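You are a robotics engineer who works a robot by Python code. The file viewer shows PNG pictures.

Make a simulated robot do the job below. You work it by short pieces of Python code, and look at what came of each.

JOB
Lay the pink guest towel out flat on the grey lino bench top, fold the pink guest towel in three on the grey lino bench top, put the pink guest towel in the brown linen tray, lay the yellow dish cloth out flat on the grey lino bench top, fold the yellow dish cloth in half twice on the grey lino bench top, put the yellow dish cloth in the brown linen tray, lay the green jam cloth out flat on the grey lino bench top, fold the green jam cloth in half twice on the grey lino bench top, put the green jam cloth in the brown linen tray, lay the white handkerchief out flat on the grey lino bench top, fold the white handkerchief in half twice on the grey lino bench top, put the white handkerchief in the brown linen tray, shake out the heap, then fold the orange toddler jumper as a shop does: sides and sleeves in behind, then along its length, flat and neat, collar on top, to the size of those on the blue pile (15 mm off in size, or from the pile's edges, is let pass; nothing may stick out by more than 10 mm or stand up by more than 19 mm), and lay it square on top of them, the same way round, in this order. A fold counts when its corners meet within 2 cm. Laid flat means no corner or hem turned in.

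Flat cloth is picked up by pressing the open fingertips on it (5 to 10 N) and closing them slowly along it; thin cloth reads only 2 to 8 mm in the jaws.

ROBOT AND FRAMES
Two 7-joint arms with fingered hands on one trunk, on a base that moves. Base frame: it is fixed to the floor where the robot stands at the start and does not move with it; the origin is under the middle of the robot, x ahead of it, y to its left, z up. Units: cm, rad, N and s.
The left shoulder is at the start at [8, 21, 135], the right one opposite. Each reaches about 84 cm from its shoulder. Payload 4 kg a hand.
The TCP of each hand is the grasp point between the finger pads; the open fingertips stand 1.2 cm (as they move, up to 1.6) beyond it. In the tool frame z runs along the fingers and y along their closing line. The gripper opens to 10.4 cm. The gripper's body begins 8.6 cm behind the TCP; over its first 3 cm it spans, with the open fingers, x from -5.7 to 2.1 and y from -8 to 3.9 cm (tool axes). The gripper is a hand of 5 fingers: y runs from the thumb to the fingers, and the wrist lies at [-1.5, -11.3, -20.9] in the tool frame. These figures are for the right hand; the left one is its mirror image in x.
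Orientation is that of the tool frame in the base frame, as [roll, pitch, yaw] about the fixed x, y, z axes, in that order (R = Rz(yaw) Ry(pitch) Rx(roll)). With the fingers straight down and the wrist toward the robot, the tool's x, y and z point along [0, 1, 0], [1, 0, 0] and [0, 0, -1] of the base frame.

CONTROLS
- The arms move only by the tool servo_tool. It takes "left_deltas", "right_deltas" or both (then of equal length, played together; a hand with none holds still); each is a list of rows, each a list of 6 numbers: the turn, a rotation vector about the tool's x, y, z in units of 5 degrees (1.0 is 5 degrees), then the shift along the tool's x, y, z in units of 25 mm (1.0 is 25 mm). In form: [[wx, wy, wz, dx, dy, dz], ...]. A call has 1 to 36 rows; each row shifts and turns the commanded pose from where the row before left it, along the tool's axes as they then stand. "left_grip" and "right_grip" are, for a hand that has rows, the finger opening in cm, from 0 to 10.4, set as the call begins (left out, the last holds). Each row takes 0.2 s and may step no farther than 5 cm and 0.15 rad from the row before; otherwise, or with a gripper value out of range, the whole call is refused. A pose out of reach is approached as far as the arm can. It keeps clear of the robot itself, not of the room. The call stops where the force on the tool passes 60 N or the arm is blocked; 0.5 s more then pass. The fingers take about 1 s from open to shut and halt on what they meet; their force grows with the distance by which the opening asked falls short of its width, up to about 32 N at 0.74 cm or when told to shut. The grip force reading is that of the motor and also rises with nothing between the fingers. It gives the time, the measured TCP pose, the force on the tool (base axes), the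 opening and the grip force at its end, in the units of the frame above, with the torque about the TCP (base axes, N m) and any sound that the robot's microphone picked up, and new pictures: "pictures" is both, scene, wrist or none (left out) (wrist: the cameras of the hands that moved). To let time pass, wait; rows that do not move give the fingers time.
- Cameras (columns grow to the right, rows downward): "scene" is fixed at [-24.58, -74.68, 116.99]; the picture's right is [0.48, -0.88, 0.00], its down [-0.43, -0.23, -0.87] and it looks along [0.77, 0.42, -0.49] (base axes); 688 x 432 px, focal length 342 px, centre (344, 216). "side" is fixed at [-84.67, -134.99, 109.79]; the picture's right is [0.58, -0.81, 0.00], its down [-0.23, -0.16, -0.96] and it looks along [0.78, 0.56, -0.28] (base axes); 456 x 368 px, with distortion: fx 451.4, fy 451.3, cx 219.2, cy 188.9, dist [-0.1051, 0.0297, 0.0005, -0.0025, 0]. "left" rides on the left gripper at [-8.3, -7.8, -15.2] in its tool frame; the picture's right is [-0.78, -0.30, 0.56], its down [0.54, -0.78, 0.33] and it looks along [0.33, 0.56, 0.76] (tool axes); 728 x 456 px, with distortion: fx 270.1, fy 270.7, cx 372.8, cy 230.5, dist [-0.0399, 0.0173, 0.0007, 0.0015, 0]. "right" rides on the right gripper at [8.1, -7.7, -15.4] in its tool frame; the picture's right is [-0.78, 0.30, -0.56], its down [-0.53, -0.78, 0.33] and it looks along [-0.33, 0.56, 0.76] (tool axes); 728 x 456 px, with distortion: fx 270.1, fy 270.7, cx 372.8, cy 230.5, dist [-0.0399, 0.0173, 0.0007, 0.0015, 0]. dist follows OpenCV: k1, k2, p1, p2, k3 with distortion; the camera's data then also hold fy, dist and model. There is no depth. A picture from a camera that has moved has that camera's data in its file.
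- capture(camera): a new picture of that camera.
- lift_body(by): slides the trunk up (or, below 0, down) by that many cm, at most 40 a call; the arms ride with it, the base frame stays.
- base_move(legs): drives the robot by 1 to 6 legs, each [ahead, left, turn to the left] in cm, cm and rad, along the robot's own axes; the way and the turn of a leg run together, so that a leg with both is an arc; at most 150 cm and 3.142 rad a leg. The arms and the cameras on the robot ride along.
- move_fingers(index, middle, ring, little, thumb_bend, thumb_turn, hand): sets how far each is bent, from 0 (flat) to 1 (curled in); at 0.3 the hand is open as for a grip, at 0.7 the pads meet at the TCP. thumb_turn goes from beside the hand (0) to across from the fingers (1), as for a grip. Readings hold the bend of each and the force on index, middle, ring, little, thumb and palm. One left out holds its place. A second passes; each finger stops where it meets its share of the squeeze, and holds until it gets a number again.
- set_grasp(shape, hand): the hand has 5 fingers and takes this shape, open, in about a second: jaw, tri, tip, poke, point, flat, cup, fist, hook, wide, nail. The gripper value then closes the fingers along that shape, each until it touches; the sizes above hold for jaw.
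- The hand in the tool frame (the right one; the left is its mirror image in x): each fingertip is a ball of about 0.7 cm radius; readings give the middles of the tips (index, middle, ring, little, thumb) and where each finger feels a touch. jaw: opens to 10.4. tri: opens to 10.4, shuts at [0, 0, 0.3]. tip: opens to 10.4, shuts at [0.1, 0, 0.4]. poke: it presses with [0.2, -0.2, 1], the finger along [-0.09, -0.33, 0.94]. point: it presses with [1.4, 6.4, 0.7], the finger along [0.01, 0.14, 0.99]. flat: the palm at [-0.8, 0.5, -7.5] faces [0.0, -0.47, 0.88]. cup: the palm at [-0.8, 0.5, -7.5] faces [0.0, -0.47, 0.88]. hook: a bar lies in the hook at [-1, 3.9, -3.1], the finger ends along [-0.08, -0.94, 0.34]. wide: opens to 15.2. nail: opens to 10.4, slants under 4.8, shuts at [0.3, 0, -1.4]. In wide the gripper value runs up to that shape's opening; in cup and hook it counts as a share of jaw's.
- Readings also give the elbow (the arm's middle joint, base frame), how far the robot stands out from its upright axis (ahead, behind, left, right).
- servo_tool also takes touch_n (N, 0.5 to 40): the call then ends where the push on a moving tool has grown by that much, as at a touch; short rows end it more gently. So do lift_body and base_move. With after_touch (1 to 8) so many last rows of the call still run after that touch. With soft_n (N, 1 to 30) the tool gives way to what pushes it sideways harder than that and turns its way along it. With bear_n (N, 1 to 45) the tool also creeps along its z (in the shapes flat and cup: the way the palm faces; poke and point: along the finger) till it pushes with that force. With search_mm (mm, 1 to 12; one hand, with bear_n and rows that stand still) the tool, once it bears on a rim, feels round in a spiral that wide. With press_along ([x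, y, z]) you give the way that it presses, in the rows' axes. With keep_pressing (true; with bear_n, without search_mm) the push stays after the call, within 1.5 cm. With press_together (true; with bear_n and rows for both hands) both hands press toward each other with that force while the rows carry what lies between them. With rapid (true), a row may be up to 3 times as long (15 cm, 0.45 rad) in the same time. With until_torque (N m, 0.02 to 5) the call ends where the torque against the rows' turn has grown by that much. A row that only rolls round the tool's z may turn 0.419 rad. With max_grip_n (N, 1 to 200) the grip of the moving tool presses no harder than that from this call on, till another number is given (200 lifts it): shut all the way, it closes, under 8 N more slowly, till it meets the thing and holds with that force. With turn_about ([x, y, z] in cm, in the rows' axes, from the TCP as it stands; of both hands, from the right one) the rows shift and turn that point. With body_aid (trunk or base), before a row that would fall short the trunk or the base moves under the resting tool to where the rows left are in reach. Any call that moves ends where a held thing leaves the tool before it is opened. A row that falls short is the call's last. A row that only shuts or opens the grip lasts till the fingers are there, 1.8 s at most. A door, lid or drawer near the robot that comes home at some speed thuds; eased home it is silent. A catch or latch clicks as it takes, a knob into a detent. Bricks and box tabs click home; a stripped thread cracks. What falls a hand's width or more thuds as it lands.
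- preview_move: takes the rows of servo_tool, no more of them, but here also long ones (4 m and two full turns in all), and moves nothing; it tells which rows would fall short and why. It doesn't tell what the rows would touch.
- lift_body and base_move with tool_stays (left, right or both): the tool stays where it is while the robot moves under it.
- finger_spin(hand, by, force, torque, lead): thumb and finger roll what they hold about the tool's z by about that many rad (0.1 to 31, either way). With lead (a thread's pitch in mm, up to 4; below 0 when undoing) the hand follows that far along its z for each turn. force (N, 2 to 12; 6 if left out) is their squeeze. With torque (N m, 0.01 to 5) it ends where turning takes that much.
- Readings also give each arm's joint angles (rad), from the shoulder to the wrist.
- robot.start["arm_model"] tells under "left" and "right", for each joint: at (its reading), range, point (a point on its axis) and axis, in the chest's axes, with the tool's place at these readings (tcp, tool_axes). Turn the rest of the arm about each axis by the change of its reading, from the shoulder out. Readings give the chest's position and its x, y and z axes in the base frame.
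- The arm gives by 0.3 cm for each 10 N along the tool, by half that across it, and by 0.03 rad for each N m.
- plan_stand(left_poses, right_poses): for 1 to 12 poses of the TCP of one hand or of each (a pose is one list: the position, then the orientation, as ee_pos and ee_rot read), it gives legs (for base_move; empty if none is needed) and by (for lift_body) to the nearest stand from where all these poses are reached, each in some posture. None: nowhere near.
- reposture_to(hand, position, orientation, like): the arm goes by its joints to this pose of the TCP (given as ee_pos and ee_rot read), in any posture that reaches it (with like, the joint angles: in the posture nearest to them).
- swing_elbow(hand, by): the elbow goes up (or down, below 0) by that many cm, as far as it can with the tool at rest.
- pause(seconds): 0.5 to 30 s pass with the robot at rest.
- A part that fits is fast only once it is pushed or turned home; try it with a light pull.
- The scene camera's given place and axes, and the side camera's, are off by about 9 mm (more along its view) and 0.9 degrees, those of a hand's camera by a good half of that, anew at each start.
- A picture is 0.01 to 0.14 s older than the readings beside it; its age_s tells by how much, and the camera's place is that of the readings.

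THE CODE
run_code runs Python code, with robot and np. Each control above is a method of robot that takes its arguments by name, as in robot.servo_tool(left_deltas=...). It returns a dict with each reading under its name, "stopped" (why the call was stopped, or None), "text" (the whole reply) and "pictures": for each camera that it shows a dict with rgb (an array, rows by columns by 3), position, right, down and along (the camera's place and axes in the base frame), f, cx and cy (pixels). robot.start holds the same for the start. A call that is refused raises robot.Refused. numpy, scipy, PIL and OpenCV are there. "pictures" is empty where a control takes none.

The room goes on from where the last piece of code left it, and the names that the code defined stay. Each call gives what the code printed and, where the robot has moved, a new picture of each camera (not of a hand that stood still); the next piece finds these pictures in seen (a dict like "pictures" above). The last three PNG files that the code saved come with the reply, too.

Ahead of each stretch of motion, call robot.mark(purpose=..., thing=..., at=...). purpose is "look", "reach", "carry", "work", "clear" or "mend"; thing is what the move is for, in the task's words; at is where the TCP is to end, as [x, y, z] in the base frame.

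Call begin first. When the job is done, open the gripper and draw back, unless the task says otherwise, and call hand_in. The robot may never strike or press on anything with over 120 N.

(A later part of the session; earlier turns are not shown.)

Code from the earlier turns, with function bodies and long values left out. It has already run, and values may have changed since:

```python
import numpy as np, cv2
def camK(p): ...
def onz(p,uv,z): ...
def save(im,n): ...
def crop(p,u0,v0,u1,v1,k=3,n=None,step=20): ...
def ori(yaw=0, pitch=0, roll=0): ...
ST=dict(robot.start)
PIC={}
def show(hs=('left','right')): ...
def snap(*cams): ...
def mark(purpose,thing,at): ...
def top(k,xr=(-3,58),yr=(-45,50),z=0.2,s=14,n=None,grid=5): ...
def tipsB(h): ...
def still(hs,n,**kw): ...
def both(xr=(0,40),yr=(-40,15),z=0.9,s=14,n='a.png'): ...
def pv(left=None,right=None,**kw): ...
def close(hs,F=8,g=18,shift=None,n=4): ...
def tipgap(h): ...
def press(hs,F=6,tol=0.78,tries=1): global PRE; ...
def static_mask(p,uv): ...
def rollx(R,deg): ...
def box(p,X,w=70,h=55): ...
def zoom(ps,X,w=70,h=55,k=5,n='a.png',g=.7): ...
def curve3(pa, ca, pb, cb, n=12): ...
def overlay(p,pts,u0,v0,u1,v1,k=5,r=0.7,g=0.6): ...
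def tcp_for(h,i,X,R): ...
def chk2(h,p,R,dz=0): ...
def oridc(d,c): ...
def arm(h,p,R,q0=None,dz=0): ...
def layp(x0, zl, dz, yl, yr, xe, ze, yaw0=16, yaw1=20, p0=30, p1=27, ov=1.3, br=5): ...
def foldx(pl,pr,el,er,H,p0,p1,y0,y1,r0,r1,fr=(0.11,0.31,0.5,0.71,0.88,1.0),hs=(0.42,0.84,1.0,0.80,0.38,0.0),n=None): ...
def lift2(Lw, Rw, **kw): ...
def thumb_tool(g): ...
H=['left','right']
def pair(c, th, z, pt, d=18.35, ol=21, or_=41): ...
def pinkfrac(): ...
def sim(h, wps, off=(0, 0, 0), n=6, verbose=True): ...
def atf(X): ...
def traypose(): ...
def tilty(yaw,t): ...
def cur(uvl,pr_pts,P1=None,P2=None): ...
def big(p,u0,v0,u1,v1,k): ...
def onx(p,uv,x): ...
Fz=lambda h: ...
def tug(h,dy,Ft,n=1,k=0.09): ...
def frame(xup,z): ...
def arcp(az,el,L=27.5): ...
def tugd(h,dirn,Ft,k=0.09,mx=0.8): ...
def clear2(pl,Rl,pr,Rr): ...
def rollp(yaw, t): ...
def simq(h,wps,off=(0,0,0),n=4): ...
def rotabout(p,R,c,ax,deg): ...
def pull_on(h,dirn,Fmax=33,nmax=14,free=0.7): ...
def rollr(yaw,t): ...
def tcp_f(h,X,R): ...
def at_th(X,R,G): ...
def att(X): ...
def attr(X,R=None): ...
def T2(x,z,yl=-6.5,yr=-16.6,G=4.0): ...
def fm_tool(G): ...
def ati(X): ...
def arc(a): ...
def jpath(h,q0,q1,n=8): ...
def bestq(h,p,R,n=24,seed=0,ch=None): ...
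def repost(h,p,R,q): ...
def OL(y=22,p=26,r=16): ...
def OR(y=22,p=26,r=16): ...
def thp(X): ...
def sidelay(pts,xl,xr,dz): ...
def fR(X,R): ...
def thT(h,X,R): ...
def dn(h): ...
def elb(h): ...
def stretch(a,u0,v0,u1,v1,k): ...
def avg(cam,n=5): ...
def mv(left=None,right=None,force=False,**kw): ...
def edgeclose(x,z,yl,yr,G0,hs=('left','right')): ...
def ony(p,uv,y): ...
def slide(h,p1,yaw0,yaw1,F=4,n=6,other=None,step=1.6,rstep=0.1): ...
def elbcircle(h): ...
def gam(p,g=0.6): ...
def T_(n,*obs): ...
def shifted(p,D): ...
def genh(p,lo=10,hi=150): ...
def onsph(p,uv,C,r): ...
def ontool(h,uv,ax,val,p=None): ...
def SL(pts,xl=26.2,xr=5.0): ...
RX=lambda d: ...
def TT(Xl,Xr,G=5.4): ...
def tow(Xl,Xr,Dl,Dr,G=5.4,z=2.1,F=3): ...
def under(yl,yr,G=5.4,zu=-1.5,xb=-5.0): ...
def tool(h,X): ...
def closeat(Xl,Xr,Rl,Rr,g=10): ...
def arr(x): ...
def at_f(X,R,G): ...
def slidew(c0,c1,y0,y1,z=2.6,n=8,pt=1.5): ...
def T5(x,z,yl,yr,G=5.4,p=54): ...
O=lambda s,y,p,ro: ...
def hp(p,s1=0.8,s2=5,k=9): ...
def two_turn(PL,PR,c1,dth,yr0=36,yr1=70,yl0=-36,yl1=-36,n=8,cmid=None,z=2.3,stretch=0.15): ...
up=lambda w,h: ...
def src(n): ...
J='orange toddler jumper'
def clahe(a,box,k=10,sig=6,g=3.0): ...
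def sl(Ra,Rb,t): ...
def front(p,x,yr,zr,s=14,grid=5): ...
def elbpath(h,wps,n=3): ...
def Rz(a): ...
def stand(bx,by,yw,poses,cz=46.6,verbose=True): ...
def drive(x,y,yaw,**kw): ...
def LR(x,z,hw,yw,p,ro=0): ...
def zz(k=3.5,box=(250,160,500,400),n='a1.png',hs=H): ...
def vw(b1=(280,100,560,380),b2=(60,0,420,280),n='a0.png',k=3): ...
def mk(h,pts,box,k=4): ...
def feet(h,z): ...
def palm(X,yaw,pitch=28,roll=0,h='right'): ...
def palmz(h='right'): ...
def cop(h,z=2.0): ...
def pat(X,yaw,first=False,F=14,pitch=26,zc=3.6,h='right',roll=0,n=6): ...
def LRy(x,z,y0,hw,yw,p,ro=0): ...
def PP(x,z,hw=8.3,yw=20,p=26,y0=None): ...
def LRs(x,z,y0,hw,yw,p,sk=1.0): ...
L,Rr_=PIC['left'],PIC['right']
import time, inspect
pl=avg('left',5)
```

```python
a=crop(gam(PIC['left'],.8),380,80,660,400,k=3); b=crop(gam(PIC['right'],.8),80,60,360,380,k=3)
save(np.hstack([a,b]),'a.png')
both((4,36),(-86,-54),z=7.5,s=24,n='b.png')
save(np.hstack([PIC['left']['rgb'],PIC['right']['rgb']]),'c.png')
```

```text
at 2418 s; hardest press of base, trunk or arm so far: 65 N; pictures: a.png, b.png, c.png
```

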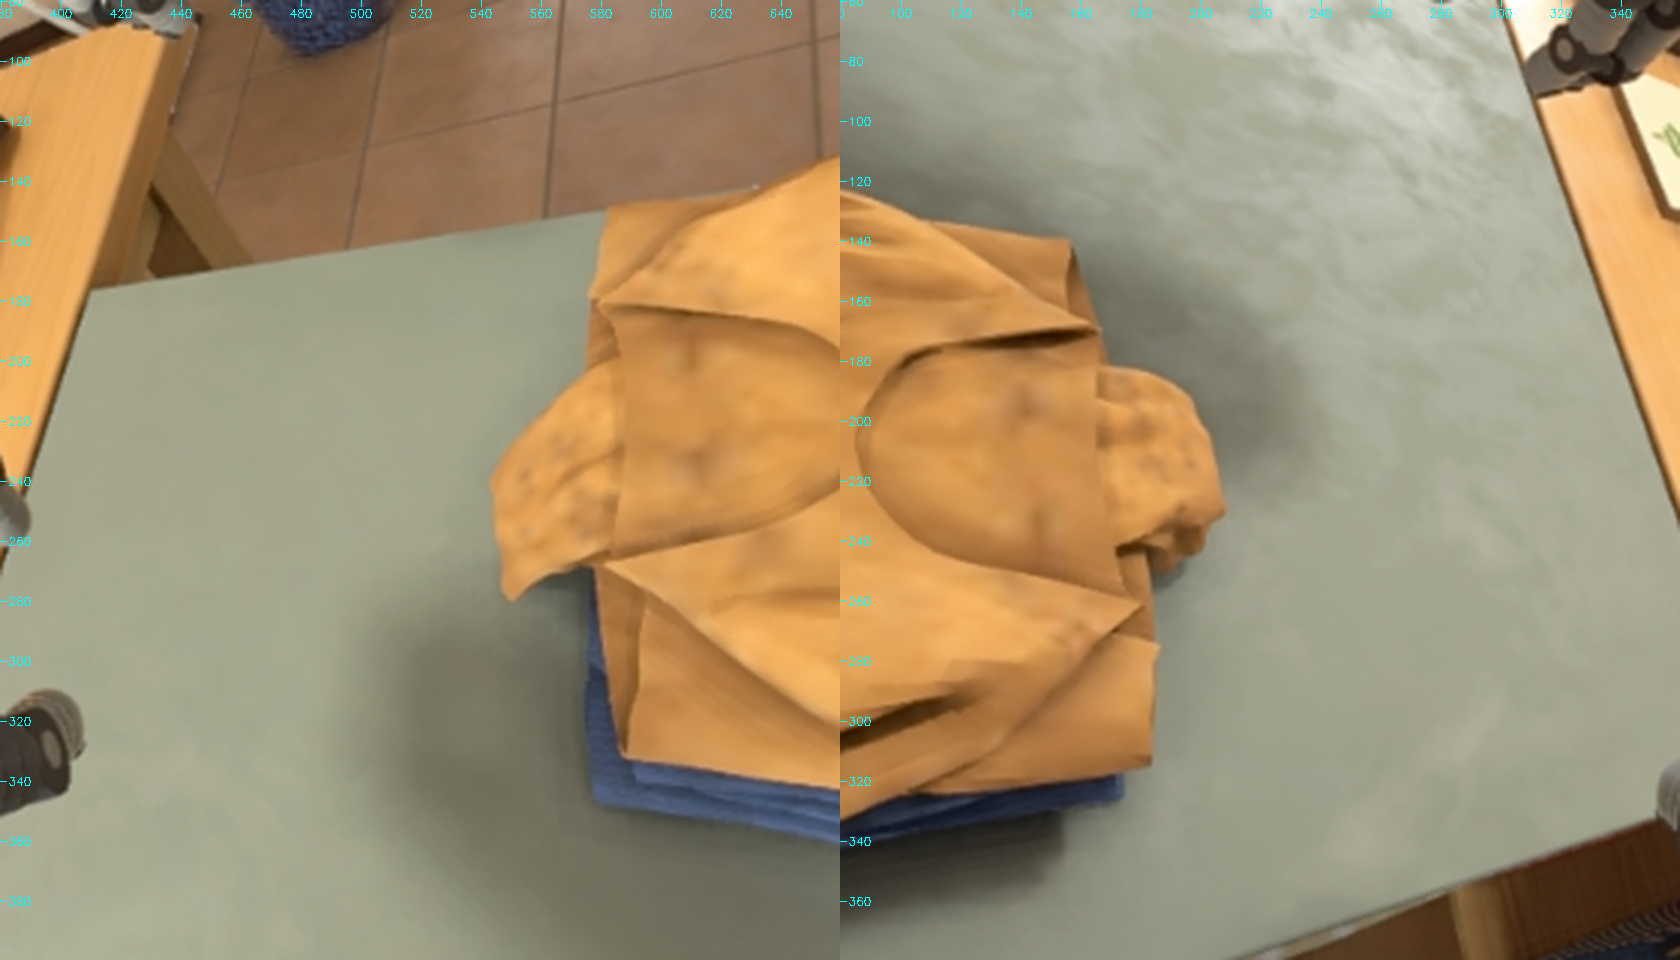

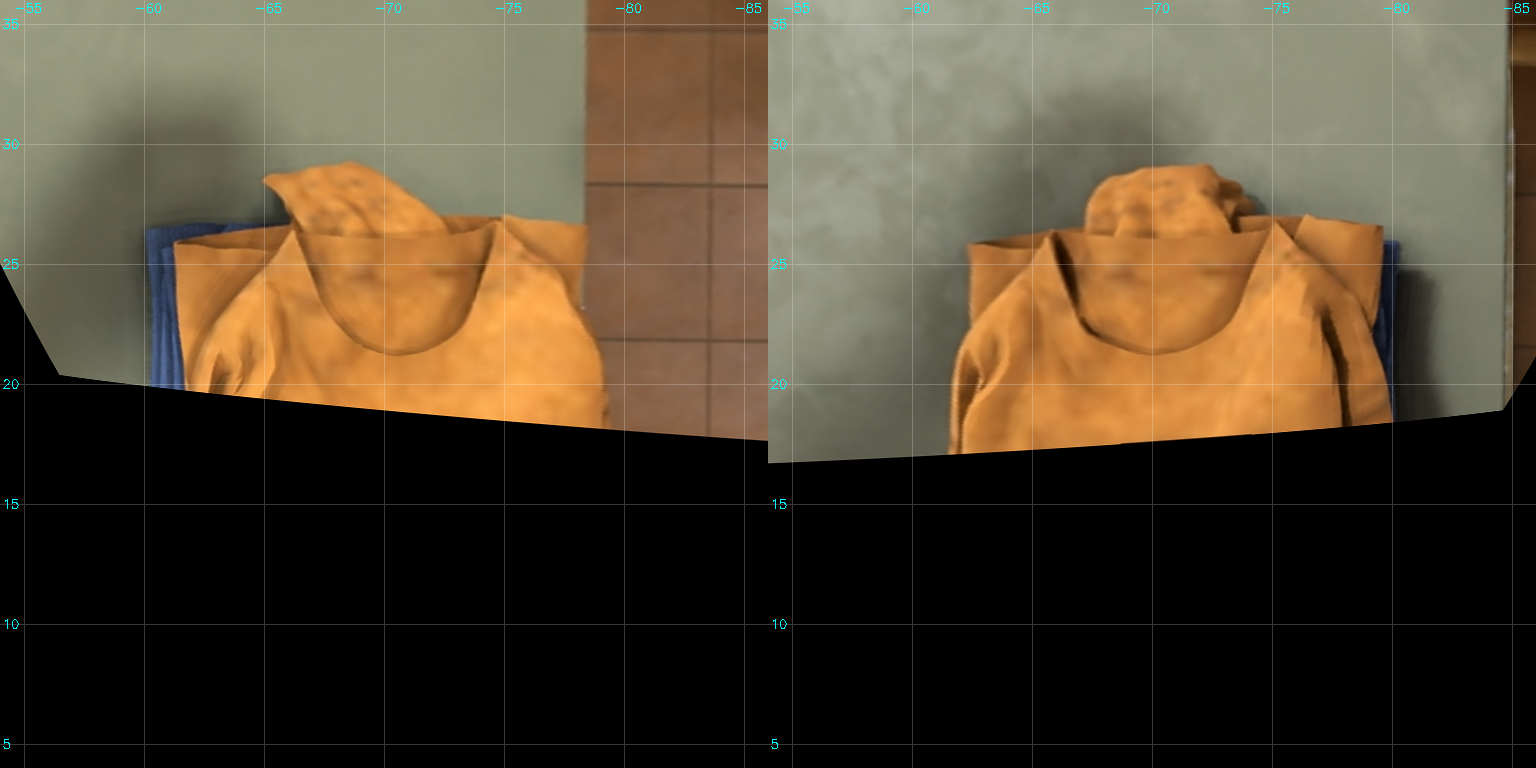

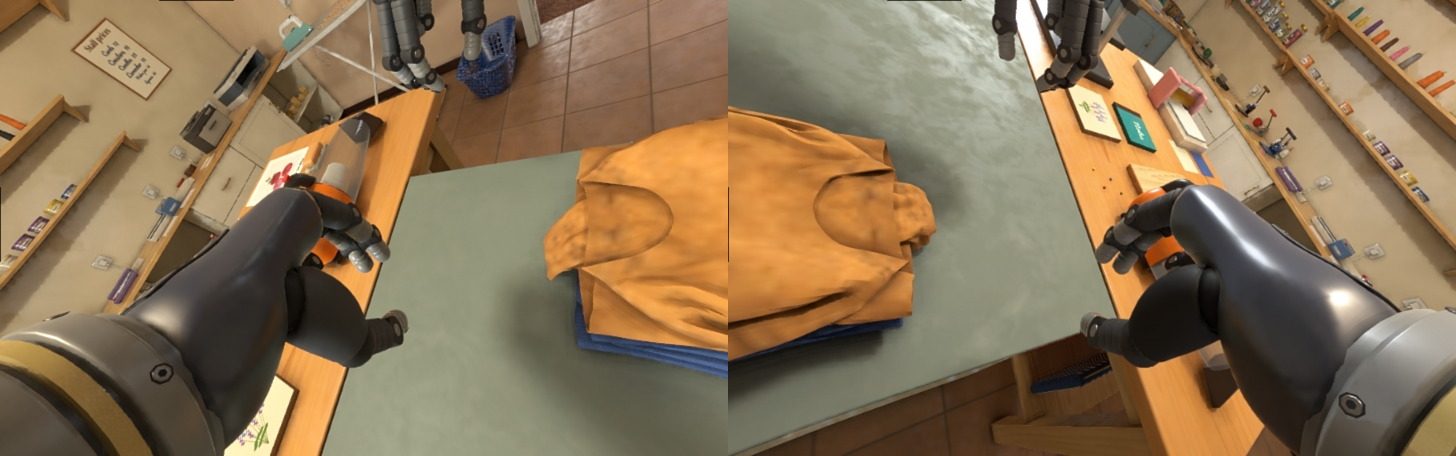

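```python
L,Rr=PIC['left'],PIC['right']
def pl_(u,v): return (380+u/3-.5+.17,80+v/3-.5+.17)
def pr_(u,v): return (80+(u-840)/3-.5+.17,60+v/3-.5+.17)
for n,a,b in [('Lcollar',(604,562),(1099,329)),('Rcollar',(600,303),(1143,604)),('LhemC',(627,757),(1072,240)),('RhemC',(608,205),(1151,767)),('cuffR',(491,484),(1225,511)),('spot1',(690,352),(1038,524)),('spot2',(694,465),(1026,403))]:
    T_(n,(L,pl_(*a)),(Rr,pr_(*b)))
print('cuffL ray',[onz(L,pl_(512,600),z).round(1) for z in (1,3,5)])
QN={h:ST[h+'_joint angles'] for h in H}
for x,z,ro in [(24.2,8.3,0),(18,15,30),(13.5,12.8,55)]:
    stand(-29.5,-69.7,0,[('left',[x,-65.3,z],ori(-88,14,ro)),('right',[x,-76,z],ori(88,14,-ro))])
stand(-29.5,-69.7,0,[('right',[30,-70,2],ori(0,-35,0)),('right',[23,-70,9],ori(0,-35,0)),('right',[30,-70,2],ori(35,-30,0)),('right',[23,-70,9],ori(35,-30,0))])
```

```text
Lcollar [ 26.4 -66.1   7.9] [0.02, 0.02]
Rcollar [ 26.8 -75.    7.1] [0.04, 0.04]
LhemC [ 25.9 -61.4   6.5] [0.05, 0.05]
RhemC [ 26.7 -79.4   6.4] [0.0, 0.0]
cuffR [ 30.  -70.3   3.6] [0.01, 0.01]
spot1 [ 24.7 -72.6   7.6] [0.0, 0.0]
spot2 [ 24.6 -69.    7.9] [0.02, 0.02]
cuffL ray [array([ 29.5, -67.1,   1. ]), array([ 29.2, -66.4,   3. ]), array([ 28.9, -65.7,   5. ])]
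(-29.5, -69.7, 0)
   ('left', 0.0, 0.53, 6, np.float64(51.1), [25.0, 25.0, -24.0])
   ('right', 0.0, 0.44, 6, np.float64(51.1), [25.0, -24.0, -25.0])
(-29.5, -69.7, 0)
   ('left', 0.0, 0.69, 6, np.float64(33.9), [11.0, 23.0, -30.0])
   ('right', 0.0, 0.62, 6, np.float64(33.9), [11.0, -22.0, -30.0])
(-29.5, -69.7, 0)
   ('left', 0.0, 0.6, 4, np.float64(30.1), [-3.0, 21.0, -28.0])
   ('right', 0.0, 0.6, 4, np.float64(29.9), [-4.0, -20.0, -28.0])
(-29.5, -69.7, 0)
   ('right', 1.05, 0.0, 4, np.float64(61.2), [34.0, -13.0, -13.0])
   ('right', 0.0, 0.32, 6, np.float64(52.9), [30.0, -16.0, -20.0])
   ('right', 0.25, 0.0, 4, np.float64(60.2), [34.0, -12.0, -13.0])
   ('right', 0.0, 0.39, 6, np.float64(51.9), [29.0, -17.0, -21.0])
at 2418 s; hardest press of base, trunk or arm so far: 65 N; pictures: none, as the robot has not moved
```

```python
J_L20,J_R20=PIC['left'],PIC['right']
mark('mend',J,[23,-70.5,8])
Rl=ori(-88,13,0); Rr_=ori(88,13,0)
mv(left=[([29,-62,16],ori(-72,12,0)),([23,-65.0,11.8],Rl)],right=[([29,-79,16],ori(72,12,0)),([23,-76.0,11.8],Rr_)],lg=4.2,rg=4.2)
show(H); avg('left',4); avg('right',4)
print(tipsB('left').round(1)); print(tipsB('right').round(1))
save(np.hstack([gam(PIC['left'],.8)['rgb'],gam(PIC['right'],.8)['rgb']]),'c.png')
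both((8,34),(-84,-56),z=7.8,s=26,n='b.png')
```

```text
left p [ 23.13 -65.2   11.55] ypr [-88.   13.    0.3] F [ 0.  -0.1 -0.1] gap 4.11 gf 0.0 ff [0.0, 0.0, 0.0, 0.0, 0.0, 0.1] elb [ -5. -44.  22.]
right p [ 23.03 -76.13  11.66] ypr [88.1 13.   0.1] F [-1.3 -0.7 -0.3] gap 4.17 gf 0.1 ff [0.0, 0.0, 0.0, 0.0, 0.0, 0.1] elb [ -5. -93.  22.]
[[ 22.4 -68.   11.7]
 [ 24.1 -68.   11.8]
 [ 25.6 -63.2  16.8]
 [ 26.6 -62.9  17.4]
 [ 23.  -62.5  10.7]]
[[ 22.4 -73.3  11.9]
 [ 23.9 -73.3  11.9]
 [ 25.5 -78.1  16.9]
 [ 26.6 -78.4  17.5]
 [ 23.  -79.   10.7]]
at 2420 s; hardest press of base, trunk or arm so far: 65 N; pictures: scene, right, left, side, c.png, b.png
```

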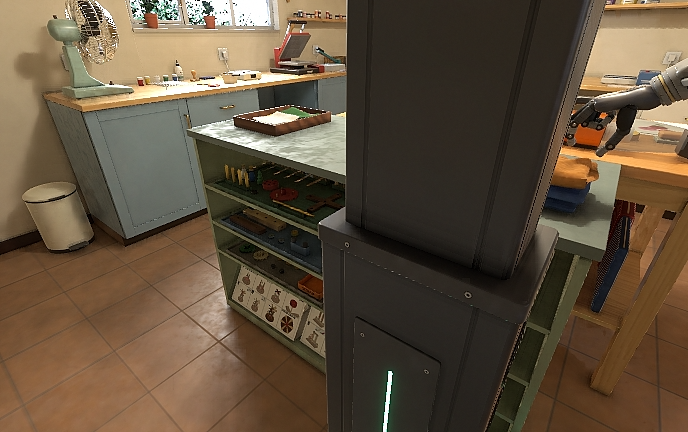

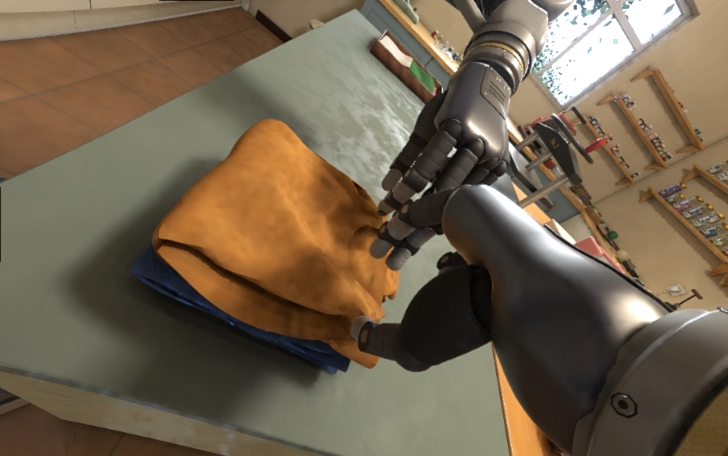

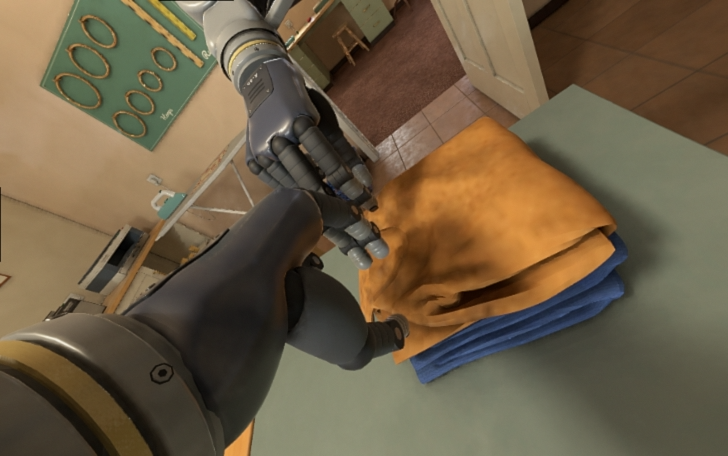

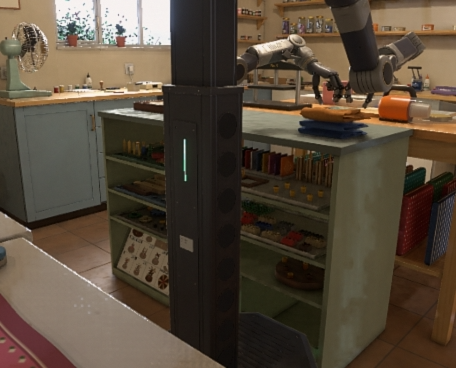

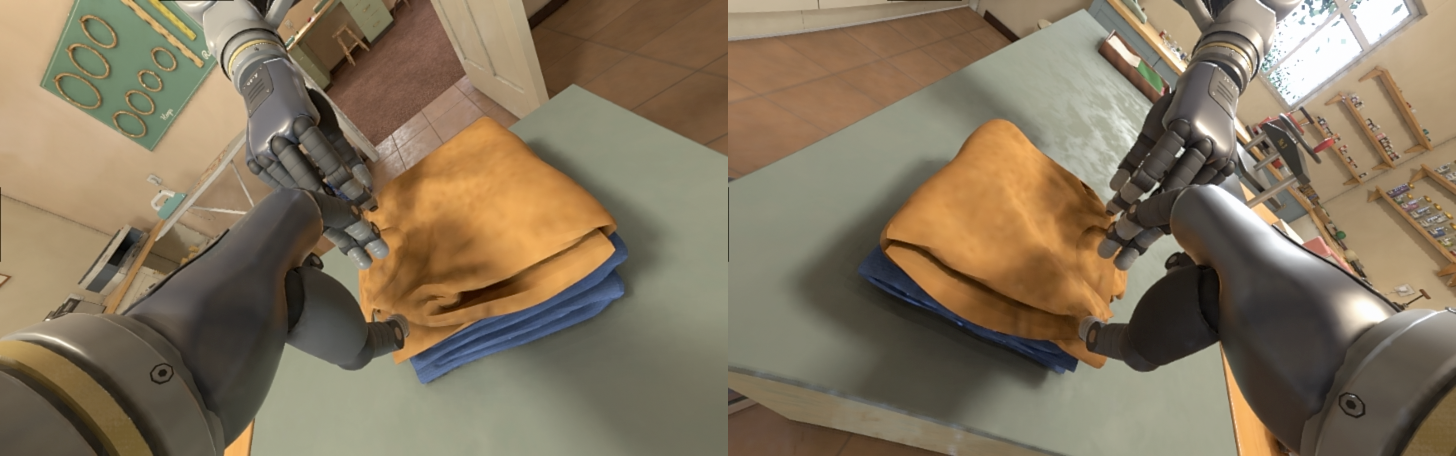

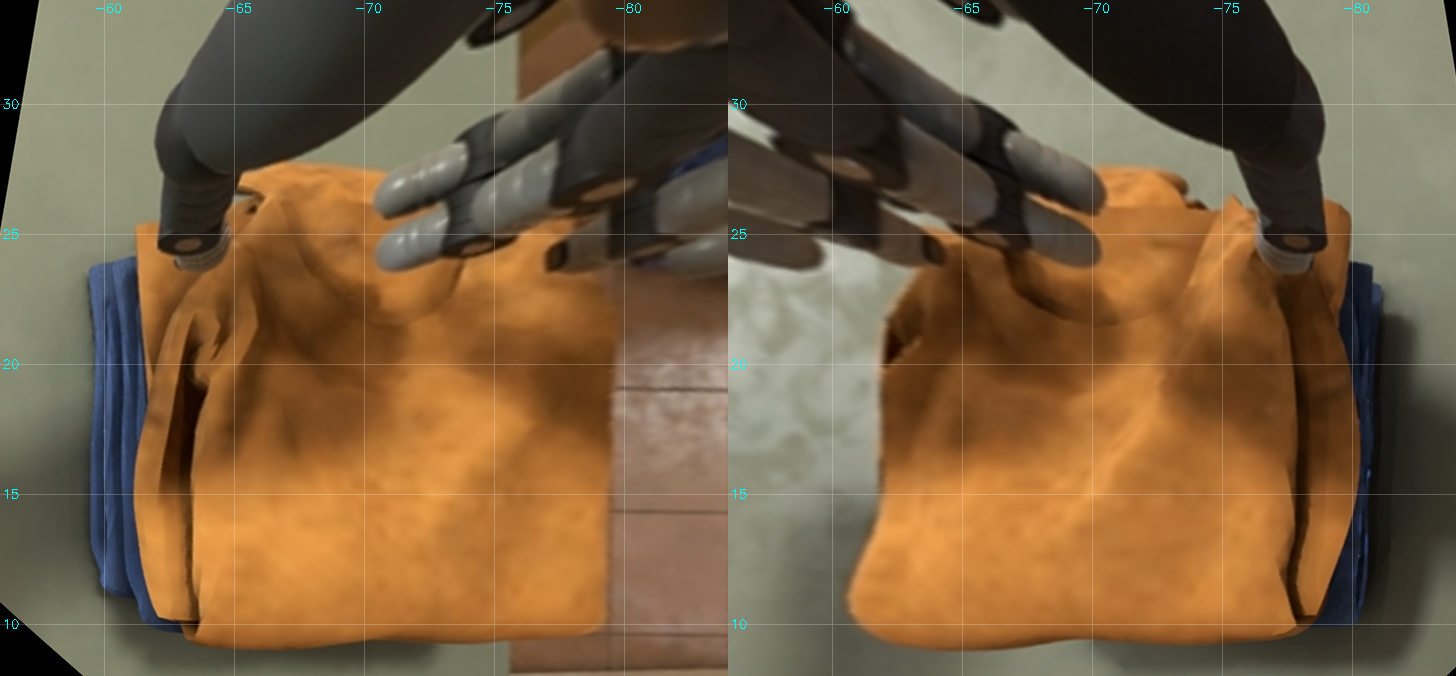

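```python
J_L21,J_R21=PIC['left'],PIC['right']
a=crop(gam(J_L21,.65),345,230,505,390,k=5); b=crop(gam(J_R21,.65),250,230,410,390,k=5)
save(np.hstack([a,b]),'a.png')
# cross-sections of matching between old and new view of the same camera
ims=[]
for z in (7.0,8.0,9.0):
    ims.append(np.vstack([np.hstack([top(gam(J_L20,.7),(18,28),(-69,-60),z=z,s=28,grid=2),top(gam(J_R20,.7),(18,28),(-81,-72),z=z,s=28,grid=2)]),np.hstack([top(gam(J_L21,.7),(18,28),(-69,-60),z=z,s=28,grid=2),top(gam(J_R21,.7),(18,28),(-81,-72),z=z,s=28,grid=2)])]))
save(np.hstack(ims),'b.png')
```

```text
at 2420 s; hardest press of base, trunk or arm so far: 65 N; pictures: a.png, b.png
```

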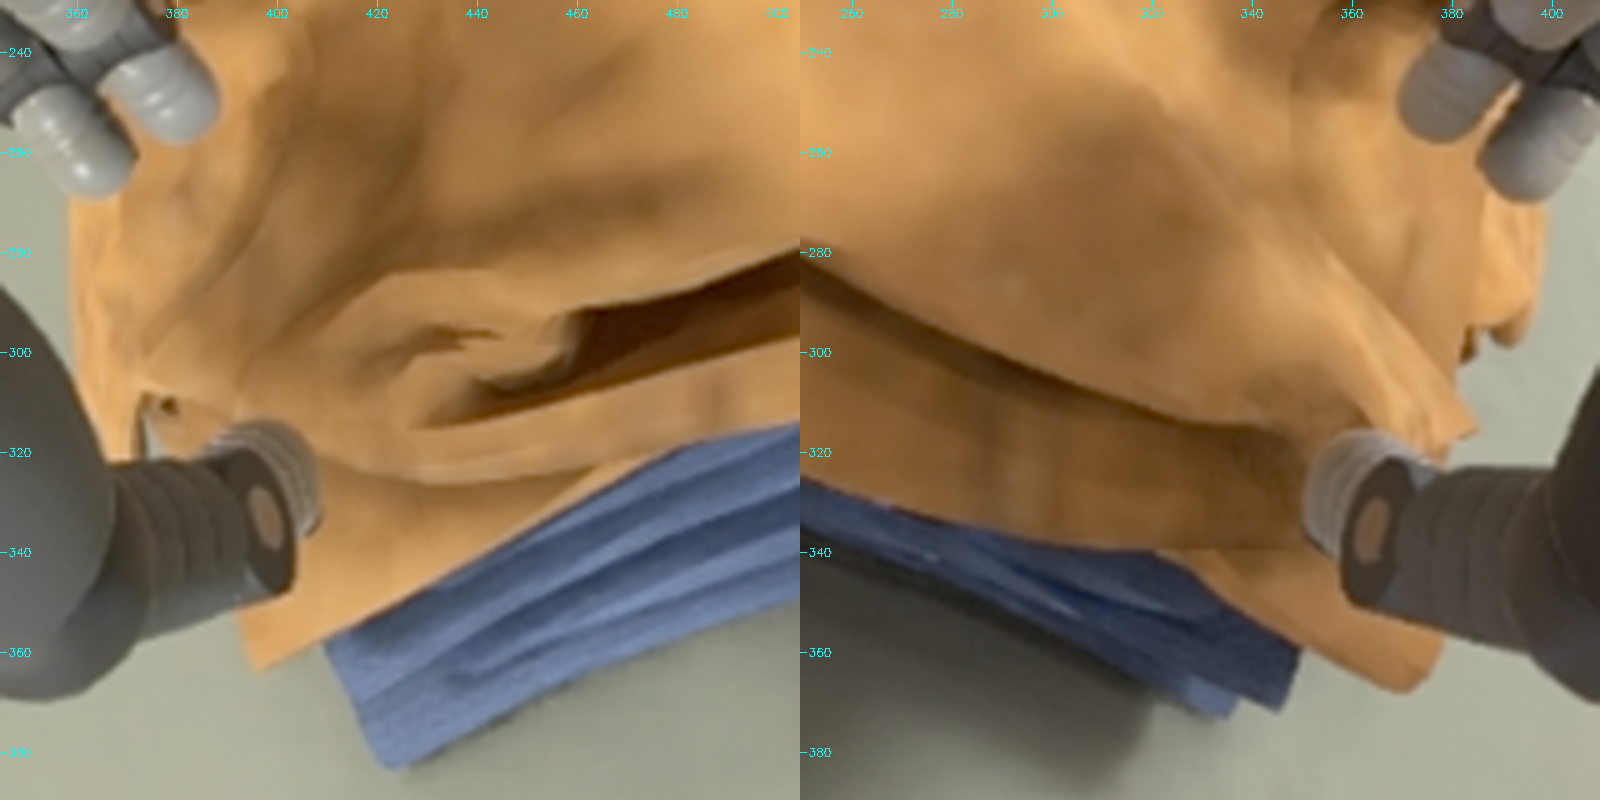

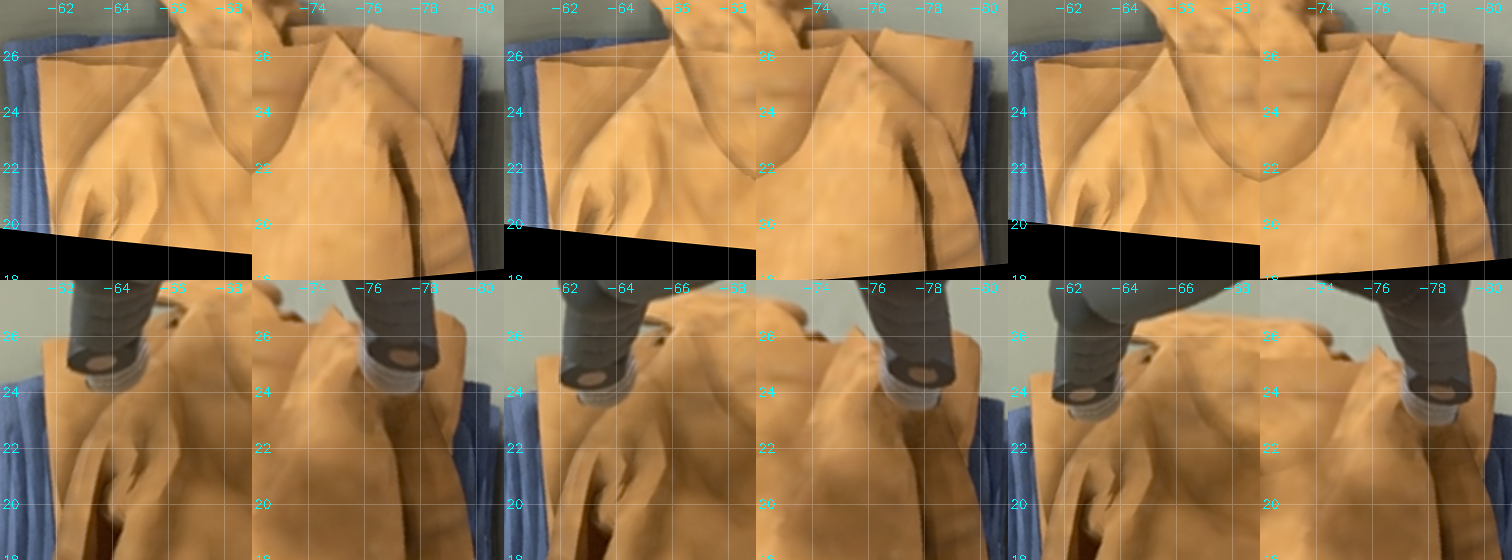

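```python
mark('mend',J,[22.7,-70.5,8.3])
Rl=ori(-88,11,0); Rr_=ori(88,7,0)
PL=np.array([22.7,-65.15,8.5]); PR=np.array([22.7,-75.7,7.95])
mv(left=[(PL,Rl)],right=[(PR,Rr_)],lg=4.2,rg=3.8,step=1.5,force=True)
show(H); print(tipsB('left')[[0,1,4]].round(2)); print(tipsB('right')[[0,1,4]].round(2))
snap('left','right'); a0=crop(gam(PIC['left'],.65),320,220,480,380,k=4); b0=crop(gam(PIC['right'],.65),270,220,430,380,k=4)
mv(left=[(PL+[0,0,-.05],Rl)],right=[(PR+[0,0,-.05],Rr_)],lg=0,rg=0,step=0.5,max_grip_n=9,hold=6,ease=False,force=True)
show(H); print({h:tipgap(h) for h in H})
snap('left','right'); a=crop(gam(PIC['left'],.65),320,220,480,380,k=4); b=crop(gam(PIC['right'],.65),270,220,430,380,k=4)
save(np.vstack([np.hstack([a0,b0]),np.hstack([a,b])]),'a.png')
```

```text
left p [ 22.64 -65.21   8.58] ypr [-87.9  10.9  -0.2] F [ 0.6 -0.2 -0.5] gap 4.11 gf 0.1 ff [0.0, 0.0, 0.0, 0.0, 0.0, 0.0] elb [ -6. -45.  21.]
right p [ 22.72 -75.75   8.18] ypr [88.2  7.  -0.1] F [-0.2  0.5  0.4] gap 3.61 gf 6.7 ff [0.1, 0.1, 0.0, 0.0, 0.0, 0.1] elb [ -6. -93.  21.]
[[ 21.91 -68.06   8.66]
 [ 23.61 -67.98   8.69]
 [ 22.52 -62.46   7.78]]
[[ 21.99 -73.28   8.05]
 [ 23.65 -73.41   8.21]
 [ 22.49 -77.84   7.73]]
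left p [ 22.58 -65.05   8.39] ypr [-88.   11.   -0.2] F [-0.6 -2.3  0.2] gap 0.0 gf 0.1 ff [0.0, 0.0, 0.1, 0.0, 0.0, 0.0] elb [ -6. -45.  21.]
right p [ 22.73 -75.52   7.96] ypr [87.6  7.1  0.1] F [0.9 1.5 2.6] gap 0.93 gf 9.0 ff [0.0, 0.0, 0.0, 0.1, 0.0, 0.0] elb [ -6. -93.  21.]
{'left': [1.88, 1.6], 'right': [1.83, 1.67]}
at 2424 s; hardest press of base, trunk or arm so far: 65 N; pictures: scene, right, left, side, a.png
```

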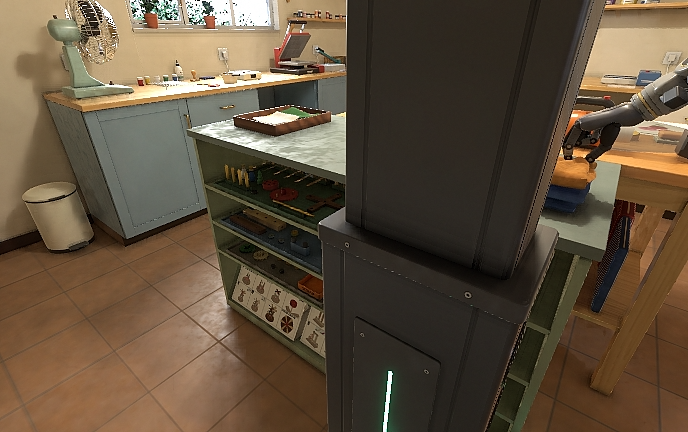

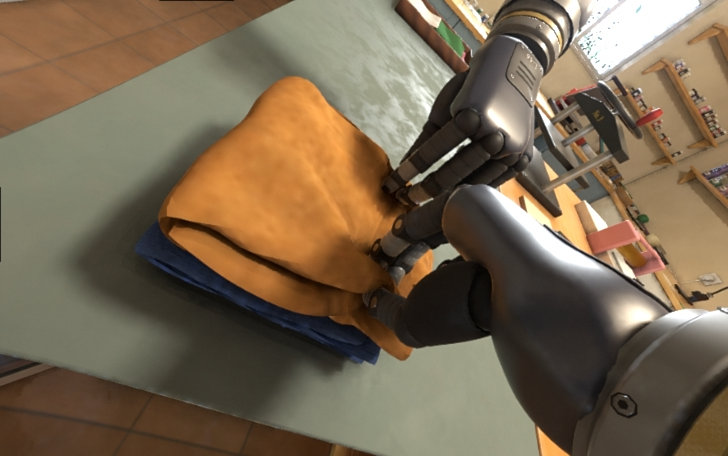

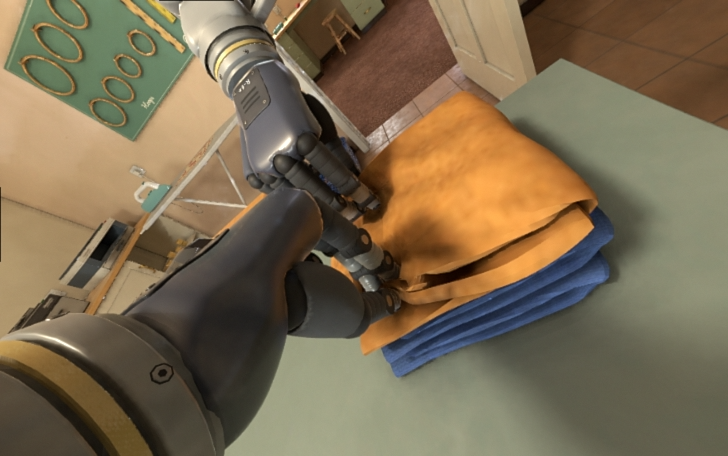

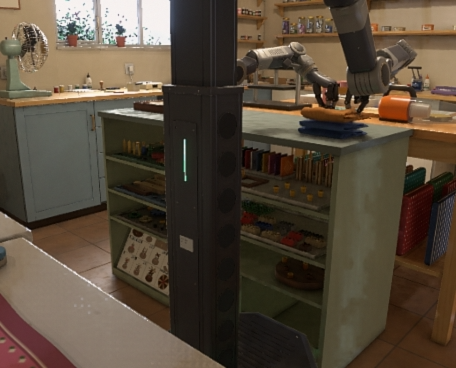

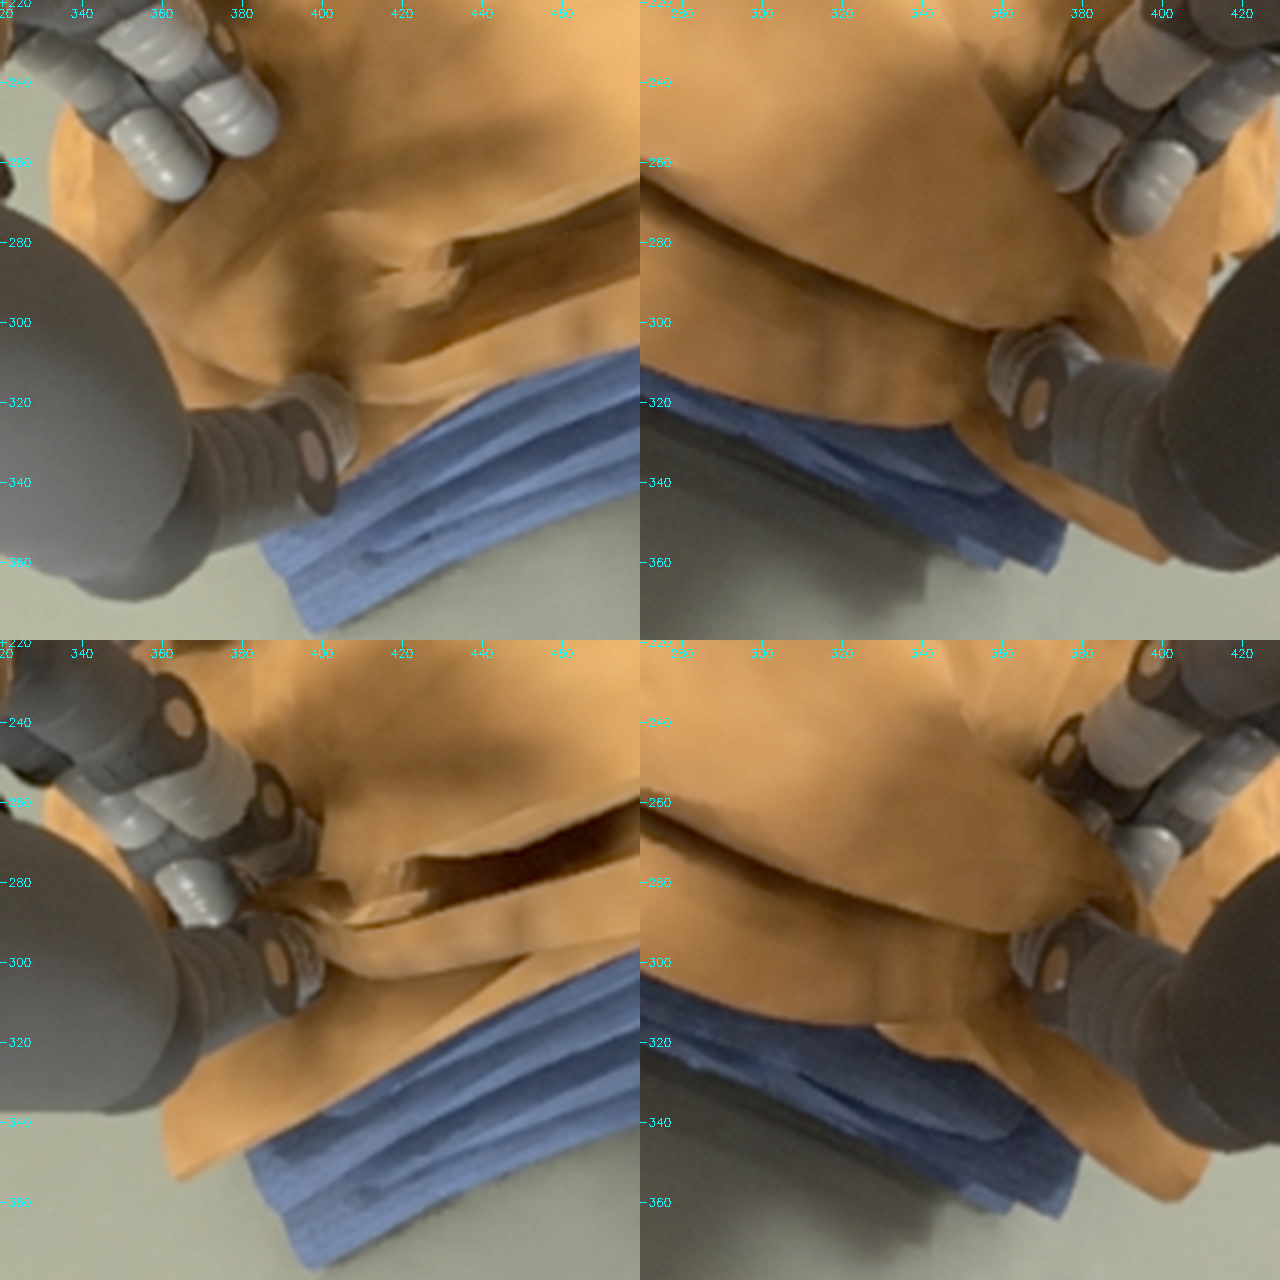

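```python
mv(left=[(PL+[-.4,0,2.0],Rl)],right=[(PR+[-.4,0,2.2],Rr_)],step=0.6,force=True)
show(H); print({h:tipgap(h) for h in H})
avg('left',3); avg('right',3); a=crop(gam(PIC['left'],.65),320,200,520,400,k=4); b=crop(gam(PIC['right'],.65),240,200,440,400,k=4)
save(np.hstack([a,b]),'a.png')
avg('side',4); avg('scene',4)
save(np.hstack([crop(gam(PIC['side'],.7),290,80,390,150,k=8),crop(gam(PIC['scene'],.7),535,135,635,205,k=8)]),'b.png')
```

```text
left p [ 22.27 -64.99  10.52] ypr [-87.9  10.8  -0.1] F [ 0.2 -0.5  0.1] gap 0.0 gf 8.6 ff [0.0, 0.1, 0.0, 0.1, 0.0, 0.0] elb [ -6. -45.  21.]
right p [ 22.21 -75.72  10.02] ypr [88.   7.1  0.1] F [-0.2  1.   0. ] gap 0.66 gf 8.6 ff [0.0, 0.1, 0.1, 0.0, 0.1, 0.0] elb [ -6. -93.  21.]
{'left': [1.48, 1.34], 'right': [1.78, 1.53]}
at 2426 s; hardest press of base, trunk or arm so far: 65 N; pictures: scene, right, left, side, a.png, b.png
```

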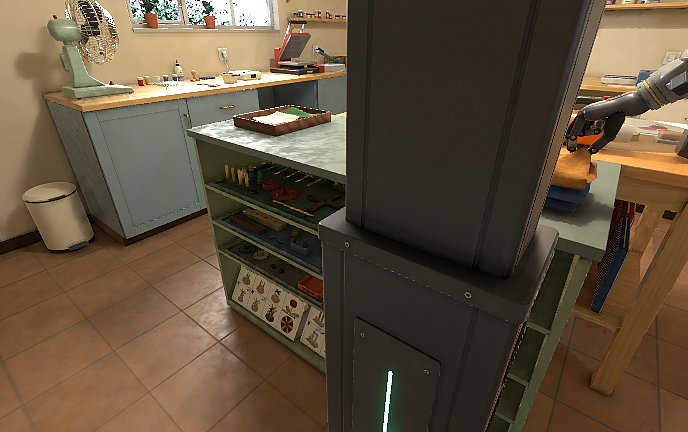

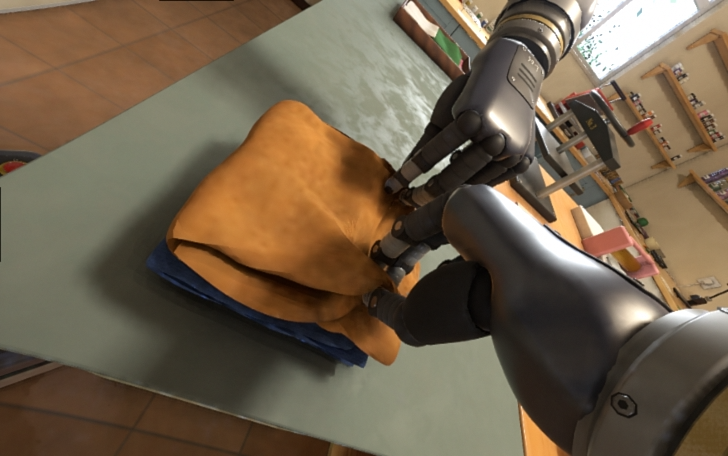

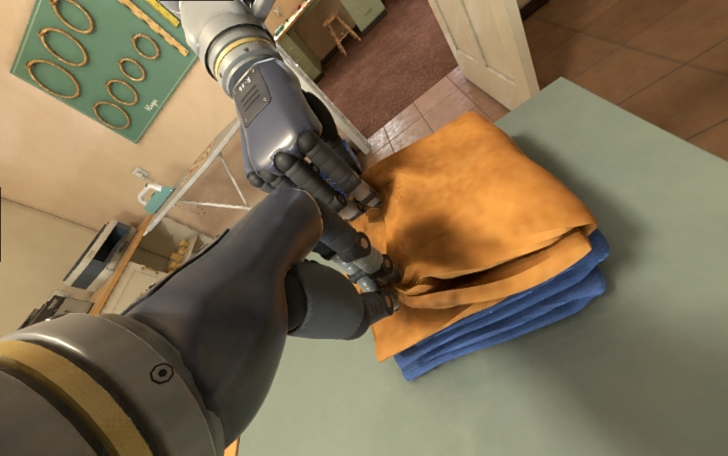

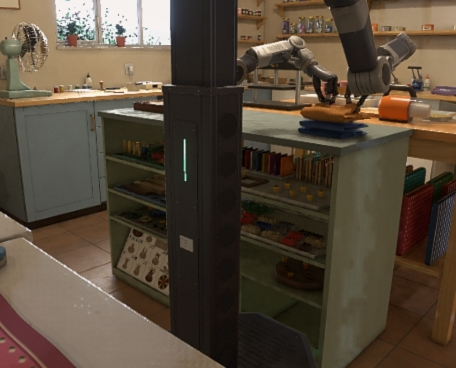

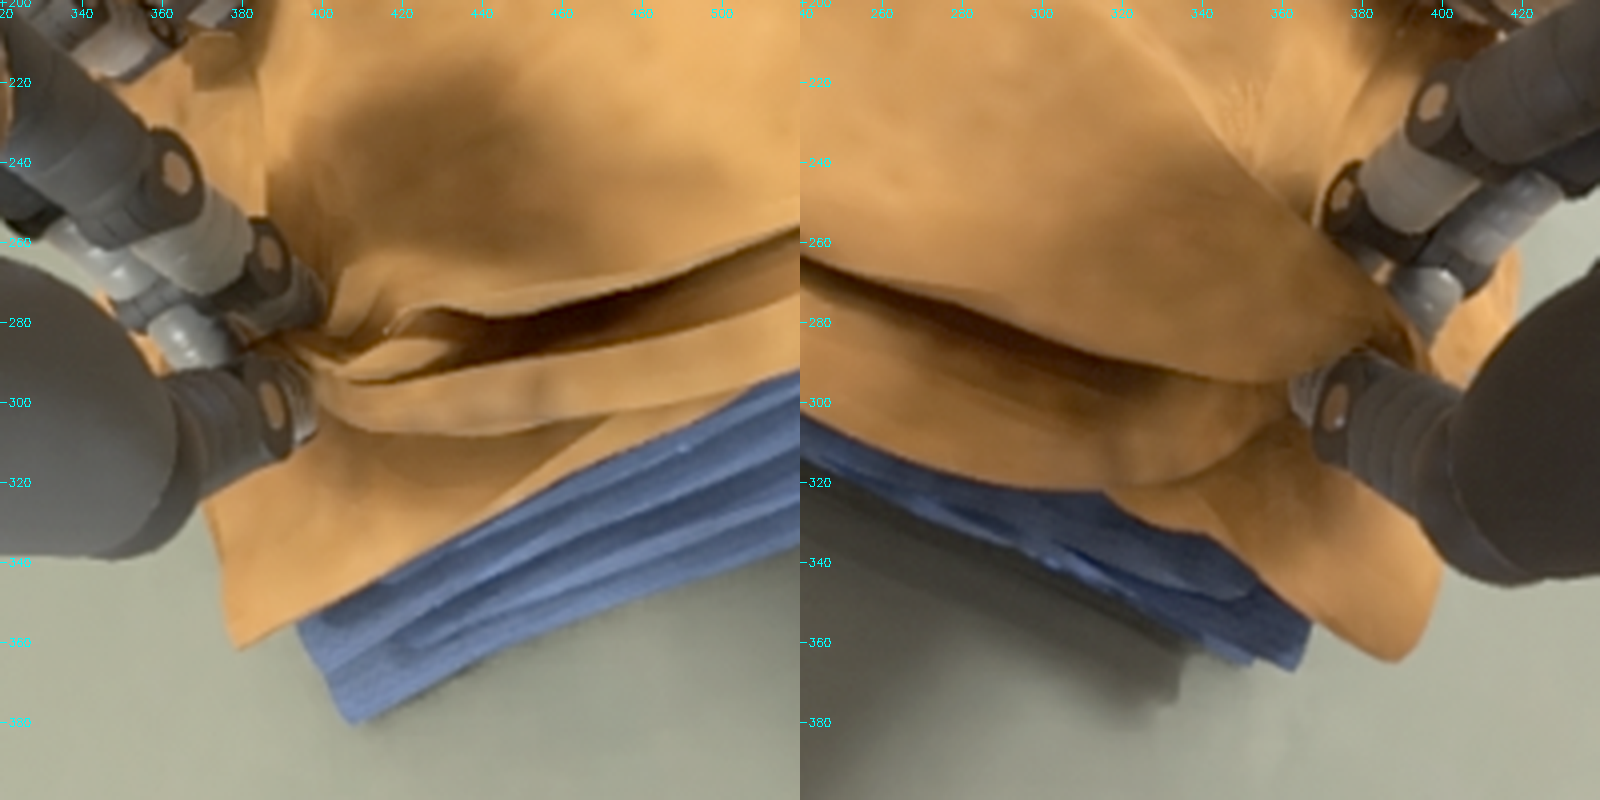

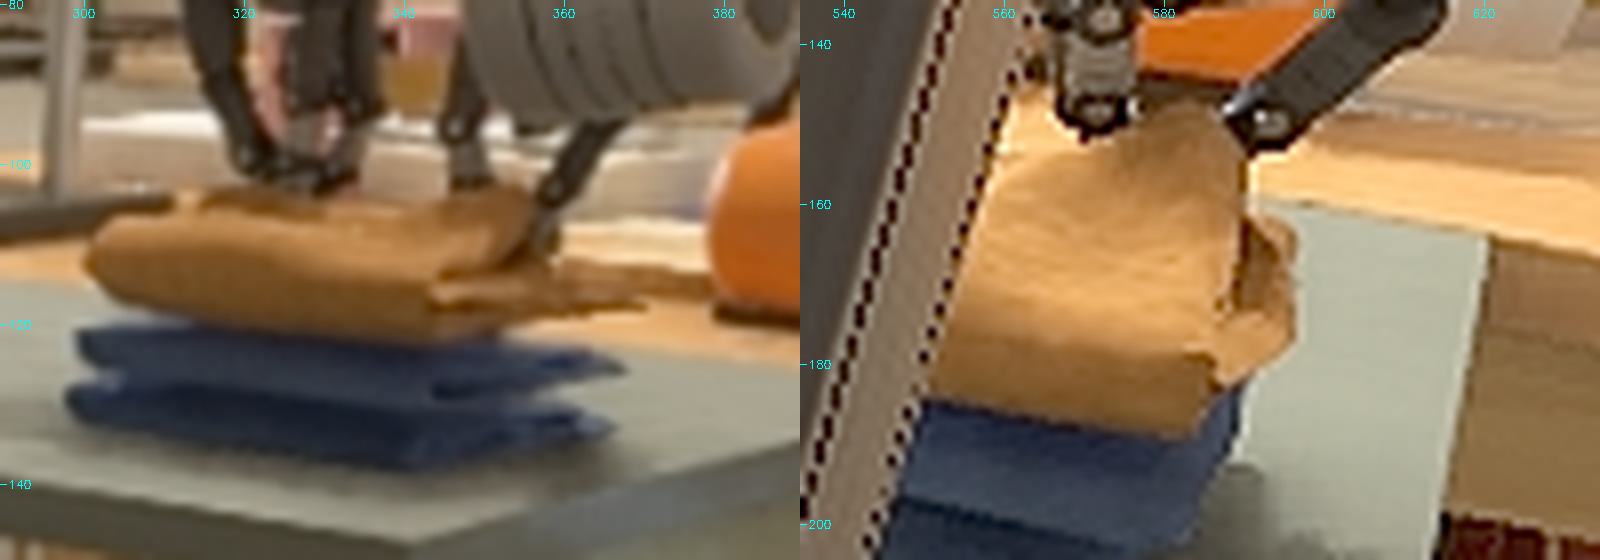

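```python
mark('mend',J,[17.5,-70.5,14])
def SH(x,z,ro,dy=0): return ([x,-65.15-dy,z],ori(-88,11,ro)),([x,-75.7+dy,z-.2],ori(88,7,-ro))
W=[SH(20.6,12.8,18),SH(17.6,14.3,36)]
mv(left=[w[0] for w in W],right=[w[1] for w in W],step=1.0,rstep=.08,force=True)
show(H); print({h:tipgap(h) for h in H})
avg('left',3); avg('right',3); a=crop(gam(PIC['left'],.65),300,130,600,430,k=3); b=crop(gam(PIC['right'],.65),160,130,460,430,k=3)
save(np.hstack([a,b]),'a.png')
avg('side',4); avg('scene',4)
save(np.hstack([crop(gam(PIC['side'],.7),290,80,390,150,k=8),crop(gam(PIC['scene'],.7),535,135,635,205,k=8)]),'b.png')
```

```text
left p [ 17.47 -64.98  14.49] ypr [-88.   11.4  36.2] F [-0.  -0.4  0.2] gap 0.0 gf 8.5 ff [0.0, 0.0, 0.0, 0.0, 0.0, 0.0] elb [-21. -47.  16.]
right p [ 17.74 -75.84  14.21] ypr [ 87.9   6.7 -36.3] F [ 0.4  1.7 -0.2] gap 0.62 gf 9.3 ff [0.0, 0.0, 0.0, 0.1, 0.0, 0.0] elb [-20. -91.  16.]
{'left': [1.48, 1.34], 'right': [1.72, 1.47]}
at 2428 s; hardest press of base, trunk or arm so far: 65 N; pictures: scene, right, left, side, a.png, b.png
```

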